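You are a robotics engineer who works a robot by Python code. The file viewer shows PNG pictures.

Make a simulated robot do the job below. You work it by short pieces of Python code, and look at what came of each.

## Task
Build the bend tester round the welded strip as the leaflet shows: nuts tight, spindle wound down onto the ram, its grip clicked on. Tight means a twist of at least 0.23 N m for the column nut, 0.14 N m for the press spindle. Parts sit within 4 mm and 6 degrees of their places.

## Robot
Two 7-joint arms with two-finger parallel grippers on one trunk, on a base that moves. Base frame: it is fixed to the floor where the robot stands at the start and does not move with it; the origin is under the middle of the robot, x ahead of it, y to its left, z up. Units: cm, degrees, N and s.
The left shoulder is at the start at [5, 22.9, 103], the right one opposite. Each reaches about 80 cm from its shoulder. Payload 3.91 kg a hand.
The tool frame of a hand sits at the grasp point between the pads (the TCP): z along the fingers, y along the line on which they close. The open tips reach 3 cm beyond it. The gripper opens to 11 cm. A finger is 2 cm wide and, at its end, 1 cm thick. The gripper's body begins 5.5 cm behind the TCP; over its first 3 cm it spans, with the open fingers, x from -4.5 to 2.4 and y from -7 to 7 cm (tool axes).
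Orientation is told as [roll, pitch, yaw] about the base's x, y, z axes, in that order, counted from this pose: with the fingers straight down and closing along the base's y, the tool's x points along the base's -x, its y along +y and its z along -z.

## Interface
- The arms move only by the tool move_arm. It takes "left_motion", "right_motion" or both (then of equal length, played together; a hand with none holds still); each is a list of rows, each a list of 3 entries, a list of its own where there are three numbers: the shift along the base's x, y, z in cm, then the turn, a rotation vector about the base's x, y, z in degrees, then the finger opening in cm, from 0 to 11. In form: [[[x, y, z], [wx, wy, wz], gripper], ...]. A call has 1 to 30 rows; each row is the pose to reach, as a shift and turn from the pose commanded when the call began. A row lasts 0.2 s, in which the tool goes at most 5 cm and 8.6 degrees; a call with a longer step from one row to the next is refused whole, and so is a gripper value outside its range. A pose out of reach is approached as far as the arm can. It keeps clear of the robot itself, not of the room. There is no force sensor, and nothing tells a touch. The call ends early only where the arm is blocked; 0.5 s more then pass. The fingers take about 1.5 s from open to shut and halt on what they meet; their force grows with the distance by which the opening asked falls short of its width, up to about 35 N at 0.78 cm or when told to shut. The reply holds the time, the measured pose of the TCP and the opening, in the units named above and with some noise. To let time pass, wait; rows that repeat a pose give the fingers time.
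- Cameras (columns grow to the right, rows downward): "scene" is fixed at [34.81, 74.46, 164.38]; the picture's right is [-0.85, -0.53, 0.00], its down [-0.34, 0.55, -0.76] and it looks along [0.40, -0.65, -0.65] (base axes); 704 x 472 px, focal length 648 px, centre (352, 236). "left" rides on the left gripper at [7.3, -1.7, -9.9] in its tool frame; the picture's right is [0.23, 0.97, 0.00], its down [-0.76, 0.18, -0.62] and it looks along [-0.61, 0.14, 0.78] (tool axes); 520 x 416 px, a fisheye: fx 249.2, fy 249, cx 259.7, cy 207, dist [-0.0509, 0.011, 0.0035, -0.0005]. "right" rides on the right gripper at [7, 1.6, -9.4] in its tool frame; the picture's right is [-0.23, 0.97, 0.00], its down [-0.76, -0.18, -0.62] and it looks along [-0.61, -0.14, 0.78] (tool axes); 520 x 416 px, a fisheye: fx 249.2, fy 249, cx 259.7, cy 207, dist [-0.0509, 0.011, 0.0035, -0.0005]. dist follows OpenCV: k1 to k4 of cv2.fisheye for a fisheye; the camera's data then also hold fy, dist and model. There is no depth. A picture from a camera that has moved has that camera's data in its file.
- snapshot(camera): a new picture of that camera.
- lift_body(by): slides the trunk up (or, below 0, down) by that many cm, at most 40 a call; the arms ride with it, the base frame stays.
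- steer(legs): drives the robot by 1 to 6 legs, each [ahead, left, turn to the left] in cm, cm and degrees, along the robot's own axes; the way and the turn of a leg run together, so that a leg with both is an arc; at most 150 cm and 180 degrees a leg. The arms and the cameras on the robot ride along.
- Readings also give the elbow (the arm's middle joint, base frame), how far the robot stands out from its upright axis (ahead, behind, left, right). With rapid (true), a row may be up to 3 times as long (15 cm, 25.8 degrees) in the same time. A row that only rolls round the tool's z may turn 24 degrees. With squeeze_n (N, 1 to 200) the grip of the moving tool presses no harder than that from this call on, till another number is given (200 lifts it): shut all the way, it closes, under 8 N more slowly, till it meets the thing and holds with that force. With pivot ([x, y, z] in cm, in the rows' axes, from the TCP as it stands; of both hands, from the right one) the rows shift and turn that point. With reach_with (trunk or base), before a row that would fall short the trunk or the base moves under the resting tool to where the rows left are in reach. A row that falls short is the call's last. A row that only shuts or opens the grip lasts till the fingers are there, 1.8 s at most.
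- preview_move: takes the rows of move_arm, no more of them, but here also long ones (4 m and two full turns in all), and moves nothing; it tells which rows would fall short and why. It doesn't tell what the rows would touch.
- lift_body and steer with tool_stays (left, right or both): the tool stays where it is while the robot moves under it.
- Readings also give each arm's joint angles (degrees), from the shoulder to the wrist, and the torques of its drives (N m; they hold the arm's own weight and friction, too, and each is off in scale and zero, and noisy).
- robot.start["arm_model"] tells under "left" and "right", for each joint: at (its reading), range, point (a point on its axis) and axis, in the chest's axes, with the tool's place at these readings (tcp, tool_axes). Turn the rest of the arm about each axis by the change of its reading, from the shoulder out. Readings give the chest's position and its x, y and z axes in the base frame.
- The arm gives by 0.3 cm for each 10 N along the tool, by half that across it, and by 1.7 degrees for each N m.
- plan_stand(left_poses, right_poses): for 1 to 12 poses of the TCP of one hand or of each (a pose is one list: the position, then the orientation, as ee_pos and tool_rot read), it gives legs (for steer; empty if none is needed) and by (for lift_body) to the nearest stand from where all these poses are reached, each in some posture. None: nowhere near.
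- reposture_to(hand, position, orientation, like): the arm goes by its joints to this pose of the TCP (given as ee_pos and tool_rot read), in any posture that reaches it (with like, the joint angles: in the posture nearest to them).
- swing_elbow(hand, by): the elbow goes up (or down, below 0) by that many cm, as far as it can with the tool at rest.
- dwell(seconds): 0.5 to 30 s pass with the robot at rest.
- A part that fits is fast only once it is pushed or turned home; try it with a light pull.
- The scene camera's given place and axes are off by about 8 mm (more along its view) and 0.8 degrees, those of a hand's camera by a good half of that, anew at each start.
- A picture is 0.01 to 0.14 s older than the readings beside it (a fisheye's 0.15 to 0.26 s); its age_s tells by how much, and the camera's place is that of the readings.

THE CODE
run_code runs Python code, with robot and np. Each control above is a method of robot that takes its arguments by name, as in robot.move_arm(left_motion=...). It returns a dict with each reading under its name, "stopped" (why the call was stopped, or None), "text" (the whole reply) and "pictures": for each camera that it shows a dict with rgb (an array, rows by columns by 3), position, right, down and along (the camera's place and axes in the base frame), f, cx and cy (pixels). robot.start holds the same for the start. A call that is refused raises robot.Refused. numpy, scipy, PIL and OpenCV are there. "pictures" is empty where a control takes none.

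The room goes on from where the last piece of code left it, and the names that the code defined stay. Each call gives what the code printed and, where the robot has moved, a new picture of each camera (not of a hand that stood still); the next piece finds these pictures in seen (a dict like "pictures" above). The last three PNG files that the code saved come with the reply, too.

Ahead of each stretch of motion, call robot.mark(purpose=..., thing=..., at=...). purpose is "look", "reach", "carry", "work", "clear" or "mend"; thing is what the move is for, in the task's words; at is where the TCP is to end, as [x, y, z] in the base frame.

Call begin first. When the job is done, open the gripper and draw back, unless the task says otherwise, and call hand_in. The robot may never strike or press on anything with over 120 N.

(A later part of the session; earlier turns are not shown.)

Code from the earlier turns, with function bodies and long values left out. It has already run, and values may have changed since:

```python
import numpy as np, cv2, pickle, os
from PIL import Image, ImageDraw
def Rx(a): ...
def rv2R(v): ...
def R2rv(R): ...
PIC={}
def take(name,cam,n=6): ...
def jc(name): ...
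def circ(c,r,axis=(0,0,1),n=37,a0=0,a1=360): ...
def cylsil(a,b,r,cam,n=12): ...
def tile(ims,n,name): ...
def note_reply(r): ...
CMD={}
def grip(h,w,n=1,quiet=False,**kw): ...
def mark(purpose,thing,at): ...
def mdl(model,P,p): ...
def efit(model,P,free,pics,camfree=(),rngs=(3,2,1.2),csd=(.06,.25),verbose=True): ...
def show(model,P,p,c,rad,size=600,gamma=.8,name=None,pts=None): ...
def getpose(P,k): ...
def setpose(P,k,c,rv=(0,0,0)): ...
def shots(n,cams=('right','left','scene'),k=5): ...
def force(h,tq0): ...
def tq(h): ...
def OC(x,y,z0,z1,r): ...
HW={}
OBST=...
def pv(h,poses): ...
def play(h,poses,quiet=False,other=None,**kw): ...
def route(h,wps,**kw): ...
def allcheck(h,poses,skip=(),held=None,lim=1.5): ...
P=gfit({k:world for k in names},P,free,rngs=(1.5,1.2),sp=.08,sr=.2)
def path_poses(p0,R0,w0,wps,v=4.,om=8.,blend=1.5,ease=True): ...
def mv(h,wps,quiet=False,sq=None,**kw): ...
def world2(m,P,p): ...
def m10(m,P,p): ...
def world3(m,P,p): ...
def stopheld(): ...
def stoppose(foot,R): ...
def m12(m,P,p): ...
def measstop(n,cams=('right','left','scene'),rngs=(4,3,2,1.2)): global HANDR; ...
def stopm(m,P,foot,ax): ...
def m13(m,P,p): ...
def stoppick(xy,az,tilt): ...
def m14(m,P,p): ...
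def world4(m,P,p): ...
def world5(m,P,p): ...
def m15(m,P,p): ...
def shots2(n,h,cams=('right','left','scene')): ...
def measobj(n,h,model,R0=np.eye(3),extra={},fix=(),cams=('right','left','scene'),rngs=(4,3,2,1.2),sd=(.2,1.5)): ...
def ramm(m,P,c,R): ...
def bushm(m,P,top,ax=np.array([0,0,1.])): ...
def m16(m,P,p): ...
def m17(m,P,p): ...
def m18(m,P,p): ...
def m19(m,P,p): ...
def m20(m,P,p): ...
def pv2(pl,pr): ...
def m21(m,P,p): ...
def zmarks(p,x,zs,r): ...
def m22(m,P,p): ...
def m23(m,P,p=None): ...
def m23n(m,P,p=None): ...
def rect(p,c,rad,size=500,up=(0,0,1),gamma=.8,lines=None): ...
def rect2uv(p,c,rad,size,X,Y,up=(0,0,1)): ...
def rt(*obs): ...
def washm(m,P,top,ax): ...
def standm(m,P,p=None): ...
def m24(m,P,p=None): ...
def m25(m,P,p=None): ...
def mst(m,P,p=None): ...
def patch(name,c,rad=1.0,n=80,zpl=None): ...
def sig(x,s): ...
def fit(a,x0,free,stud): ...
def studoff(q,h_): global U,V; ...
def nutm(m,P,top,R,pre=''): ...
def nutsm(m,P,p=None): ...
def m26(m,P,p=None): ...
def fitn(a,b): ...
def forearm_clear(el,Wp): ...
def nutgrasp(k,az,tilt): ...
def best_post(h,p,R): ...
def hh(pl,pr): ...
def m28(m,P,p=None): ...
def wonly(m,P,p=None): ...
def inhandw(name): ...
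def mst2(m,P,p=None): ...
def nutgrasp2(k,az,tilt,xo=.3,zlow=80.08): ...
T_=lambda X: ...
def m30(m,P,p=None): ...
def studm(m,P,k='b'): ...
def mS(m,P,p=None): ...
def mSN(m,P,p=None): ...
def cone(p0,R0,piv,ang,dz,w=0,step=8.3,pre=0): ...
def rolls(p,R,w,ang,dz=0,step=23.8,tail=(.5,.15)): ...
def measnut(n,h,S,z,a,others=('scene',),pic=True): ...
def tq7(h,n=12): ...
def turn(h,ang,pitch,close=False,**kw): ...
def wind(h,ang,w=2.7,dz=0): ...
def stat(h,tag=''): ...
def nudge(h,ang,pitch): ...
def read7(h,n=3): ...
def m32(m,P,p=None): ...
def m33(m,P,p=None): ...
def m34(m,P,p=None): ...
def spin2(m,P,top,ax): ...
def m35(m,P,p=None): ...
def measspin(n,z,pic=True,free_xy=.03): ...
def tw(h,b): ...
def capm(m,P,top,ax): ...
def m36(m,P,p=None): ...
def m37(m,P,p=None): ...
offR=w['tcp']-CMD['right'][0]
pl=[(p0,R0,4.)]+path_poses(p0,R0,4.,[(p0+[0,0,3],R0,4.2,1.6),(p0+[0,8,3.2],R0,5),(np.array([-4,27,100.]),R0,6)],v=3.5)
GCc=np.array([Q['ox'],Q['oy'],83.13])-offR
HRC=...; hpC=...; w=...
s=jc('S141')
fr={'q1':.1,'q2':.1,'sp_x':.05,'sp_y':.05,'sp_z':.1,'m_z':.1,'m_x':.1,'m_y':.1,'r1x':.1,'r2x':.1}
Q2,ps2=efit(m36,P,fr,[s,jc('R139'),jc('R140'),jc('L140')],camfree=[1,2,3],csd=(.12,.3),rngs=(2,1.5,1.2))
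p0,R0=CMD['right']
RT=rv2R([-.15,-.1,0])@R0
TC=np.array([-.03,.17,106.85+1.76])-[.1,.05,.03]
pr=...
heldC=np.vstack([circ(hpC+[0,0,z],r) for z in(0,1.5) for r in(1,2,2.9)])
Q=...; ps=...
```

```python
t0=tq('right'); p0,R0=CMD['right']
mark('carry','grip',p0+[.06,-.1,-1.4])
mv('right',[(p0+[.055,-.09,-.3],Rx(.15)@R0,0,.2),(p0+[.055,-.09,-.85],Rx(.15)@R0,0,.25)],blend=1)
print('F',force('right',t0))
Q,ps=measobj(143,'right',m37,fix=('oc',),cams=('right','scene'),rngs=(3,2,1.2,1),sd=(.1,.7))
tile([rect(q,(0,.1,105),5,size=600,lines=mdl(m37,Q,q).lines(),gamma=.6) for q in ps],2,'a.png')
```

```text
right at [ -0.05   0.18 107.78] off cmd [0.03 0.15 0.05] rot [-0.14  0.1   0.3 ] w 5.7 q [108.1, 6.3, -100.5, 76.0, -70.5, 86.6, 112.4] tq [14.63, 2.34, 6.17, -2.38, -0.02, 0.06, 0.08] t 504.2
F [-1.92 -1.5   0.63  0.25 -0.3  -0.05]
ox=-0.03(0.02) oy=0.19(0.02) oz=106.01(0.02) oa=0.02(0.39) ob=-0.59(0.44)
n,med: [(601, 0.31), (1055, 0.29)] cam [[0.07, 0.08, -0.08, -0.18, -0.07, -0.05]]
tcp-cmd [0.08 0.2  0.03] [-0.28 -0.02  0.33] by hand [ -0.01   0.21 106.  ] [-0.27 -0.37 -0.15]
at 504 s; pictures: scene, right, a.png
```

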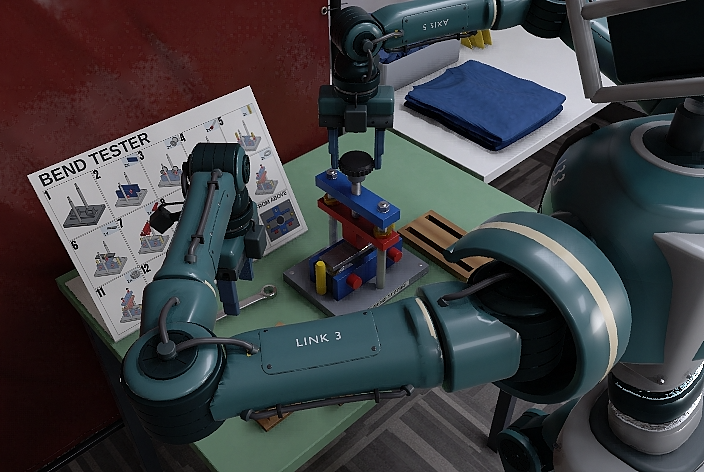

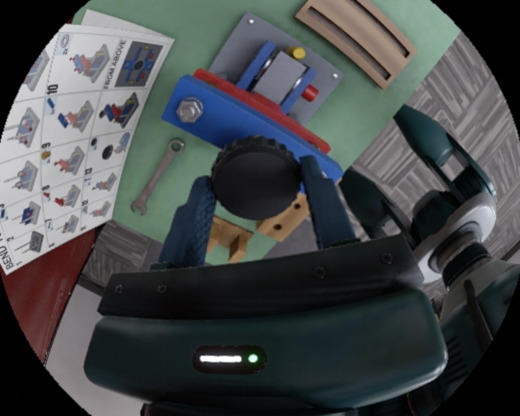

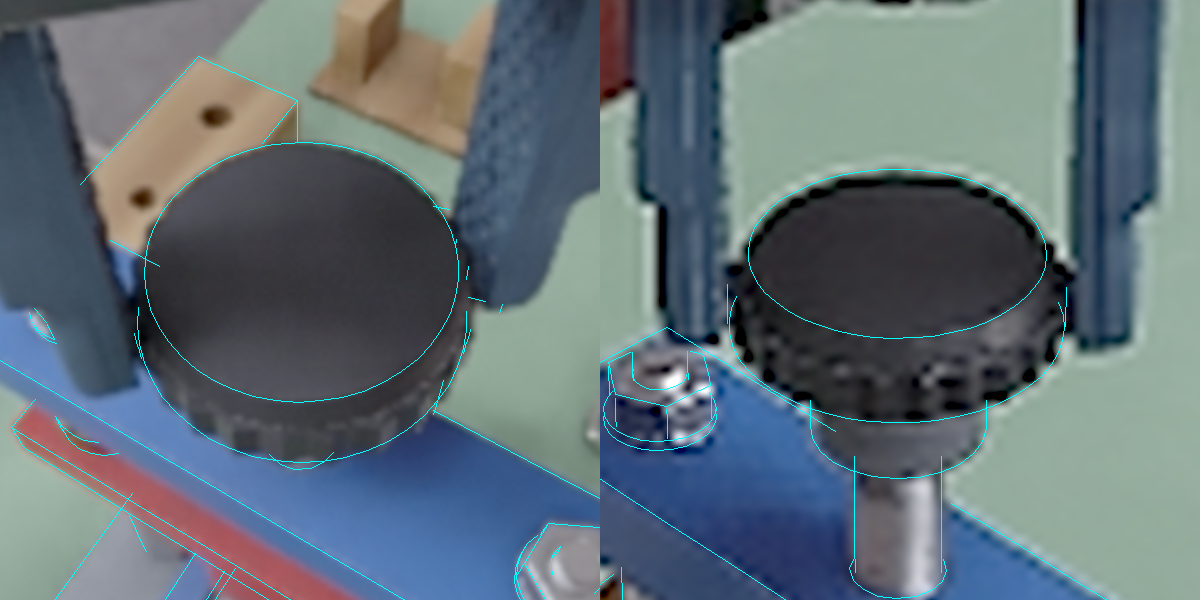

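```python
p0,R0=CMD['right']; pC0=p0.copy()
mark('work','grip',p0+[0,0,-.55])
mv('right',[(p0+[0,0,-1.4],R0,0,.3)],blend=1)
print('F',force('right',t0))
Q,ps=measobj(144,'right',m37,fix=('oc',),cams=('right','scene'),rngs=(3,2,1.2,1),sd=(.1,.7))
tile([rect(q,(0,.1,105),5,size=600,lines=mdl(m37,Q,q).lines(),gamma=.6) for q in ps],2,'a.png')
```

```text
right at [  0.04   0.1  107.34] off cmd [0.11 0.07 1.01] rot [ 0.14 -0.04  0.3 ] w 5.7 q [107.5, 6.4, -100.7, 76.2, -71.0, 85.9, 112.5] tq [7.43, -0.07, 1.17, -0.08, 0.13, -0.3, 0.12] t 505.9
F [-0.5  -3.25 19.12  0.21 -0.02 -0.01]
ox=-0.05(0.02) oy=0.17(0.02) oz=105.53(0.02) oa=0.41(0.38) ob=-0.46(0.44)
n,med: [(585, 0.3), (1045, 0.28)] cam [[-0.0, 0.12, -0.04, -0.25, -0.04, -0.06]]
tcp-cmd [0.05 0.17 0.95] [-0.08 -0.12  0.28] by hand [ -0.04   0.19 105.52] [-0.07 -0.47 -0.19]
at 506 s; pictures: scene, right, a.png
```

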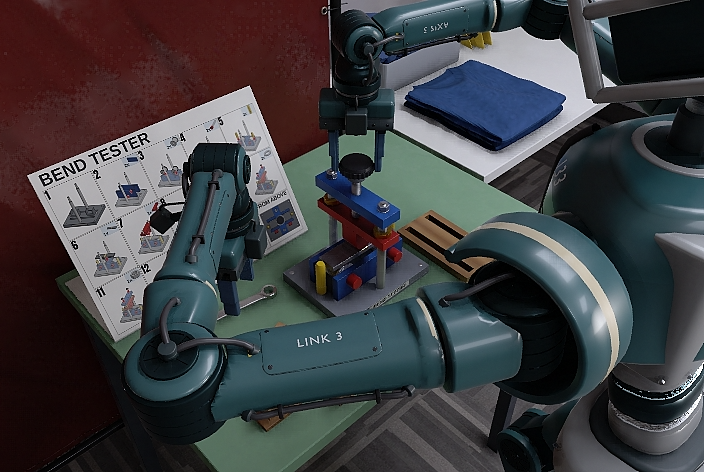

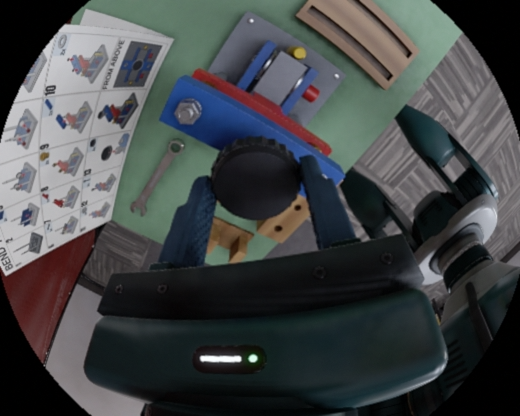

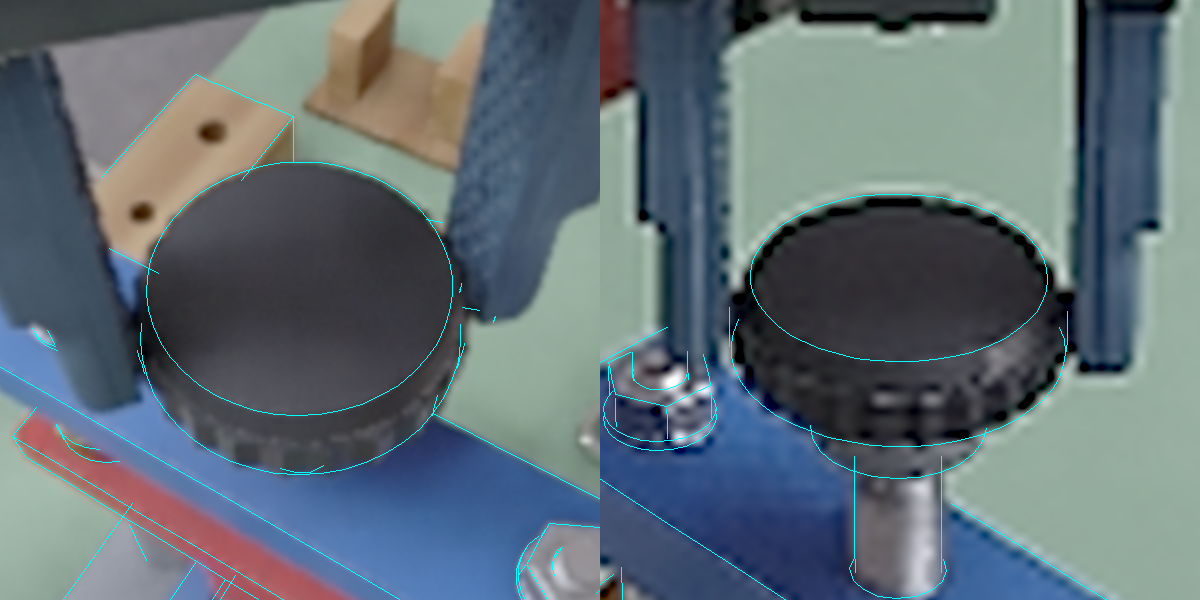

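```python
p0,R0=CMD['right']
mark('work','grip',p0+[0,0,.95])
mv('right',[(p0+[0,0,1.25],R0,0,.35)],blend=1)
print('F',force('right',t0))
Q,ps=measobj(145,'right',m37,fix=('oc',),cams=('right','scene'),rngs=(3,2,1.2,1),sd=(.1,.7))
tile([rect(q,(0,.1,105),5,size=600,lines=mdl(m37,Q,q).lines(),gamma=.6) for q in ps],2,'a.png')
```

```text
right at [  0.05   0.09 107.34] off cmd [ 0.12  0.06 -0.24] rot [0.07 0.17 0.3 ] w 5.7 q [107.7, 6.5, -100.7, 76.5, -70.8, 86.0, 112.6] tq [18.38, 4.32, 7.97, -3.46, -0.49, 0.23, 0.05] t 507.4
F [-2.16  1.53 -7.19  0.01  0.01 -0.08]
ox=-0.04(0.02) oy=0.17(0.02) oz=105.53(0.02) oa=0.41(0.39) ob=-0.33(0.44)
n,med: [(599, 0.3), (1043, 0.28)] cam [[0.04, 0.11, -0.05, -0.2, -0.03, -0.07]]
tcp-cmd [ 0.07  0.18 -0.29] [-0.1   0.08  0.32] by hand [ -0.02   0.2  105.53] [-0.09 -0.27 -0.16]
at 507 s; pictures: scene, a.png
```

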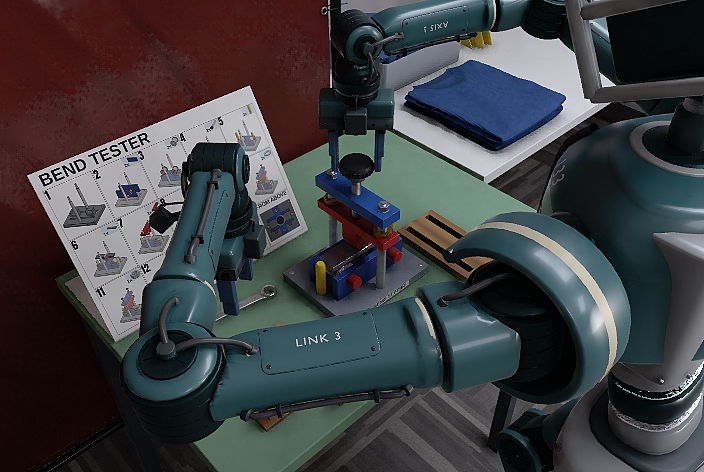

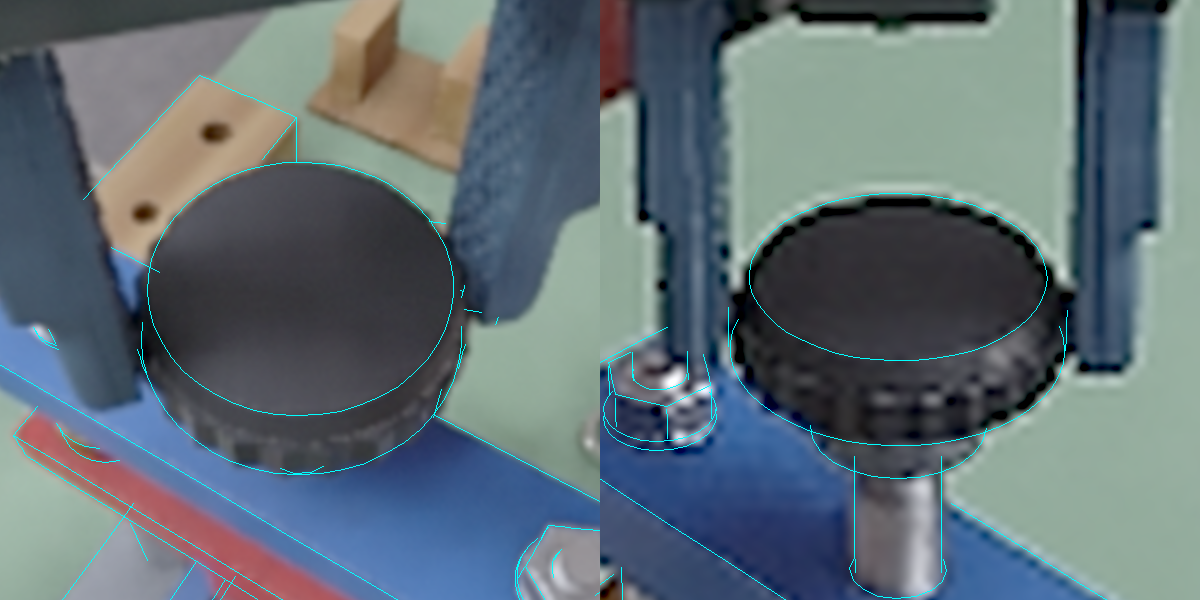

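```python
OBST['cap']=OC(-.04,.17,104.0,105.55,2.9); HW['right']=0
p0,R0=CMD['right']; p1=p0+[.03,.03,-.3]
pr=[(p1,R0,0),(p1,R0,7.2)]+path_poses(p1,R0,7.2,[(p1+[0,0,3.2],R0,7.4,1.6),(p1+[0,-9,3.6],R0,7.5),(np.array([-3,-25,103.]),R0,7.5)],v=3.5)
allcheck('right',pr[1:],lim=1.5)
if pv('right',pr):
    mark('clear','grip',pr[-1][0])
    play('right',pr)
    note_reply(robot.dwell(seconds=.5))
    shots(146,k=12)
    setpose(P,'o',(-.04,.17,105.53),(0,0,0))
    fr={'ox':.1,'oy':.1,'oz':.1,'oa':1,'ob':1,'q1':.1,'q2':.1,'m_z':.1,'m_x':.1,'m_y':.1,'r1x':.1,'r2x':.1,'hz':.1,'n1z':.1,'n2z':.1}
    Q,ps=efit(m37,P,fr,[jc('S146'),jc('R146'),jc('L146')],camfree=[1,2],csd=(.12,.3),rngs=(2,1.5,1.2))
    tile([rect(ps[0],(0,0,94),14,size=600),rect(ps[1],(0,0,91),12,size=600),rect(ps[1],(0,0,91),12,size=600,lines=mdl(m37,Q,ps[1]).lines())],3,'a.png')
    tile([Image.fromarray(PIC[k]['rgb'].astype(np.uint8)) for k in('S3','S146')],2,'b.png')
```

```text
clearances [(0.62, 'finger', 'cap', 0)]
15 rows; joint margin (25.7, 5, [112.0, 18.0, -100.0, 85.0, -69.0, 89.0, 110.0]) err 0.00 end [ 107.   51. -106.  106.  -80.   85.   99.] forearm {}
preview: every row is in reach
right at [ -2.97 -24.84 103.15] off cmd [0.03 0.16 0.15] rot [0.14 0.1  0.3 ] w 7.47 q [109.6, 49.8, -108.4, 105.9, -78.7, 83.5, 98.4] tq [11.71, -1.3, 6.32, -1.6, -0.09, 0.05, 0.08] t 511.0
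ox=-0.05(0.06) oy=0.17(0.06) oz=105.52(0.06) oa=0.04(0.66) ob=-0.15(0.68) q1=-5.62(0.04) q2=-5.55(0.05) m_z=94.19(0.03) m_x=-0.07(0.02) m_y=0.01(0.03) r1x=-0.13(0.03) r2x=-0.18(0.02) hz=99.38(0.02) n1z=100.33(0.05) n2z=100.33(0.04)
n,med: [(1030, 0.26), (391, 0.28), (739, 0.37)] cam [[0.01, -0.02, 0.06, 0.01, -0.1, -0.02], [-0.1, -0.13, -0.02, 0.06, 0.02, 0.16]]
at 512 s; pictures: scene, right, a.png, b.png
```

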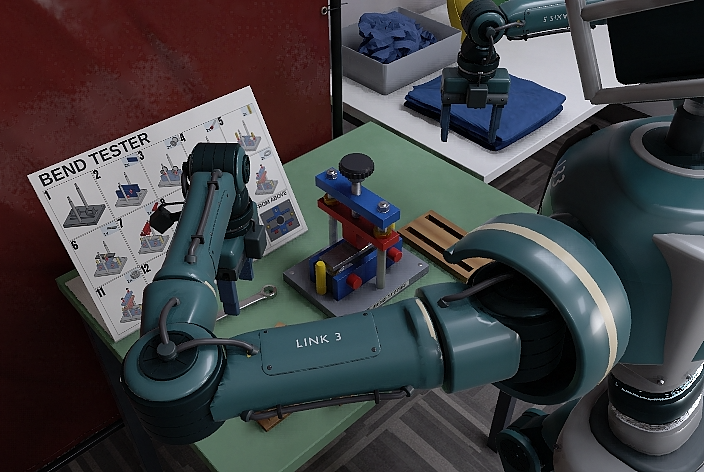

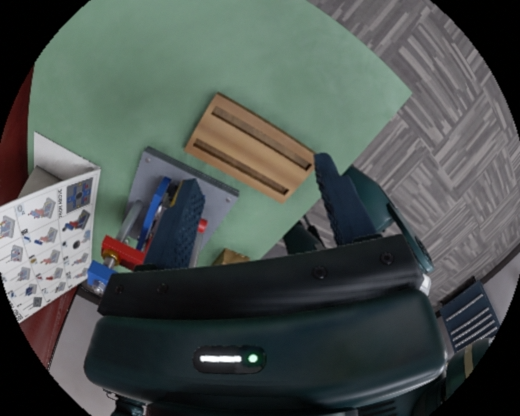

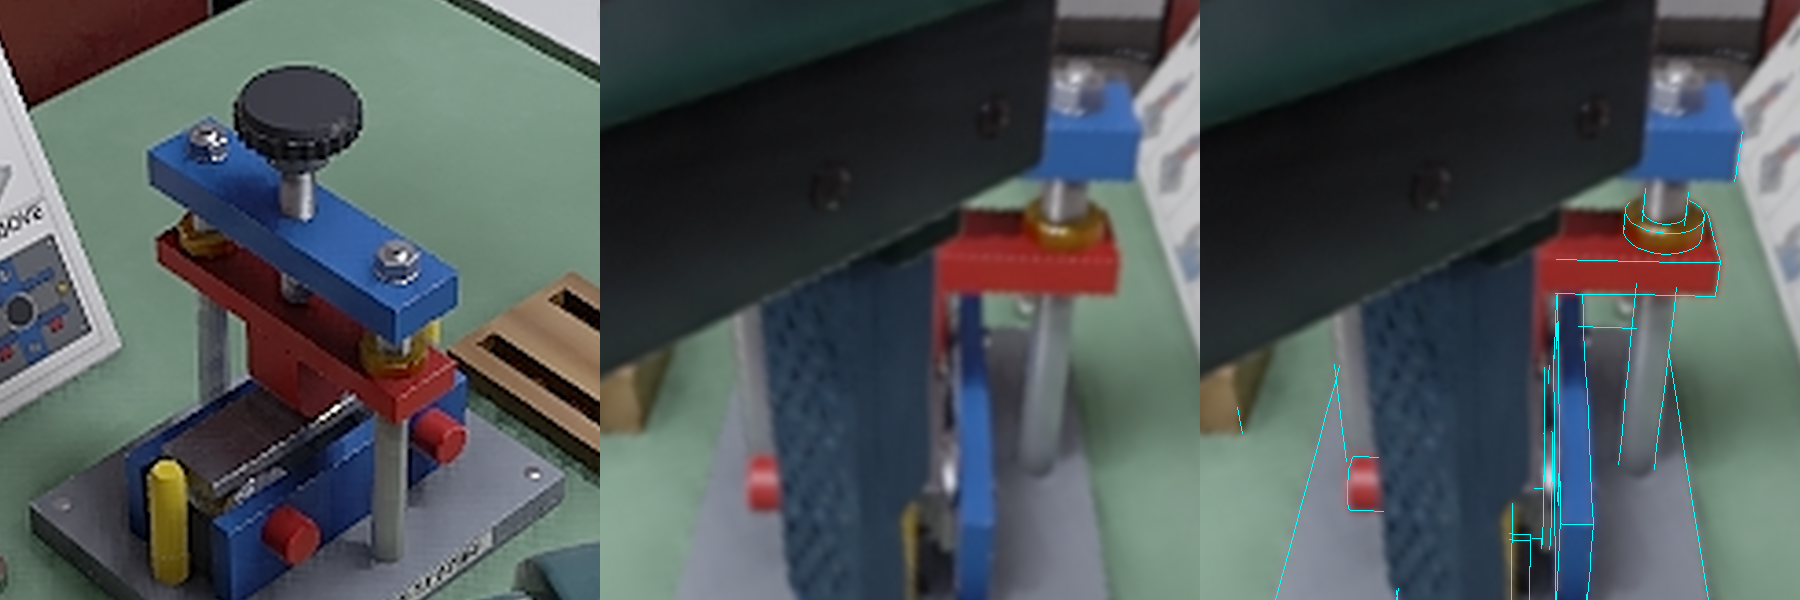

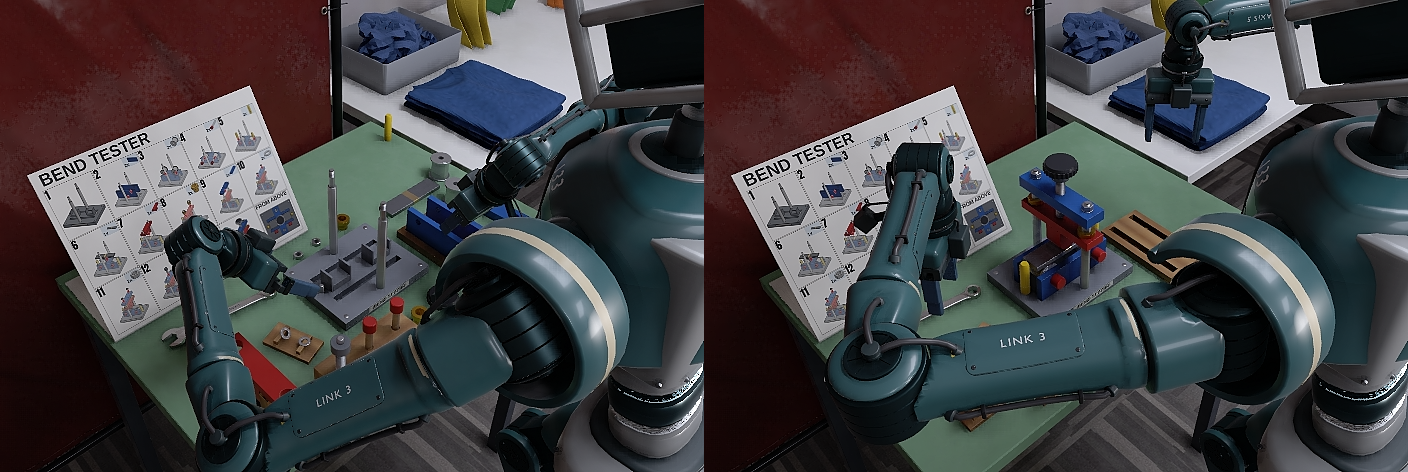

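Request:
hand_in()

```text
Handed in.
```

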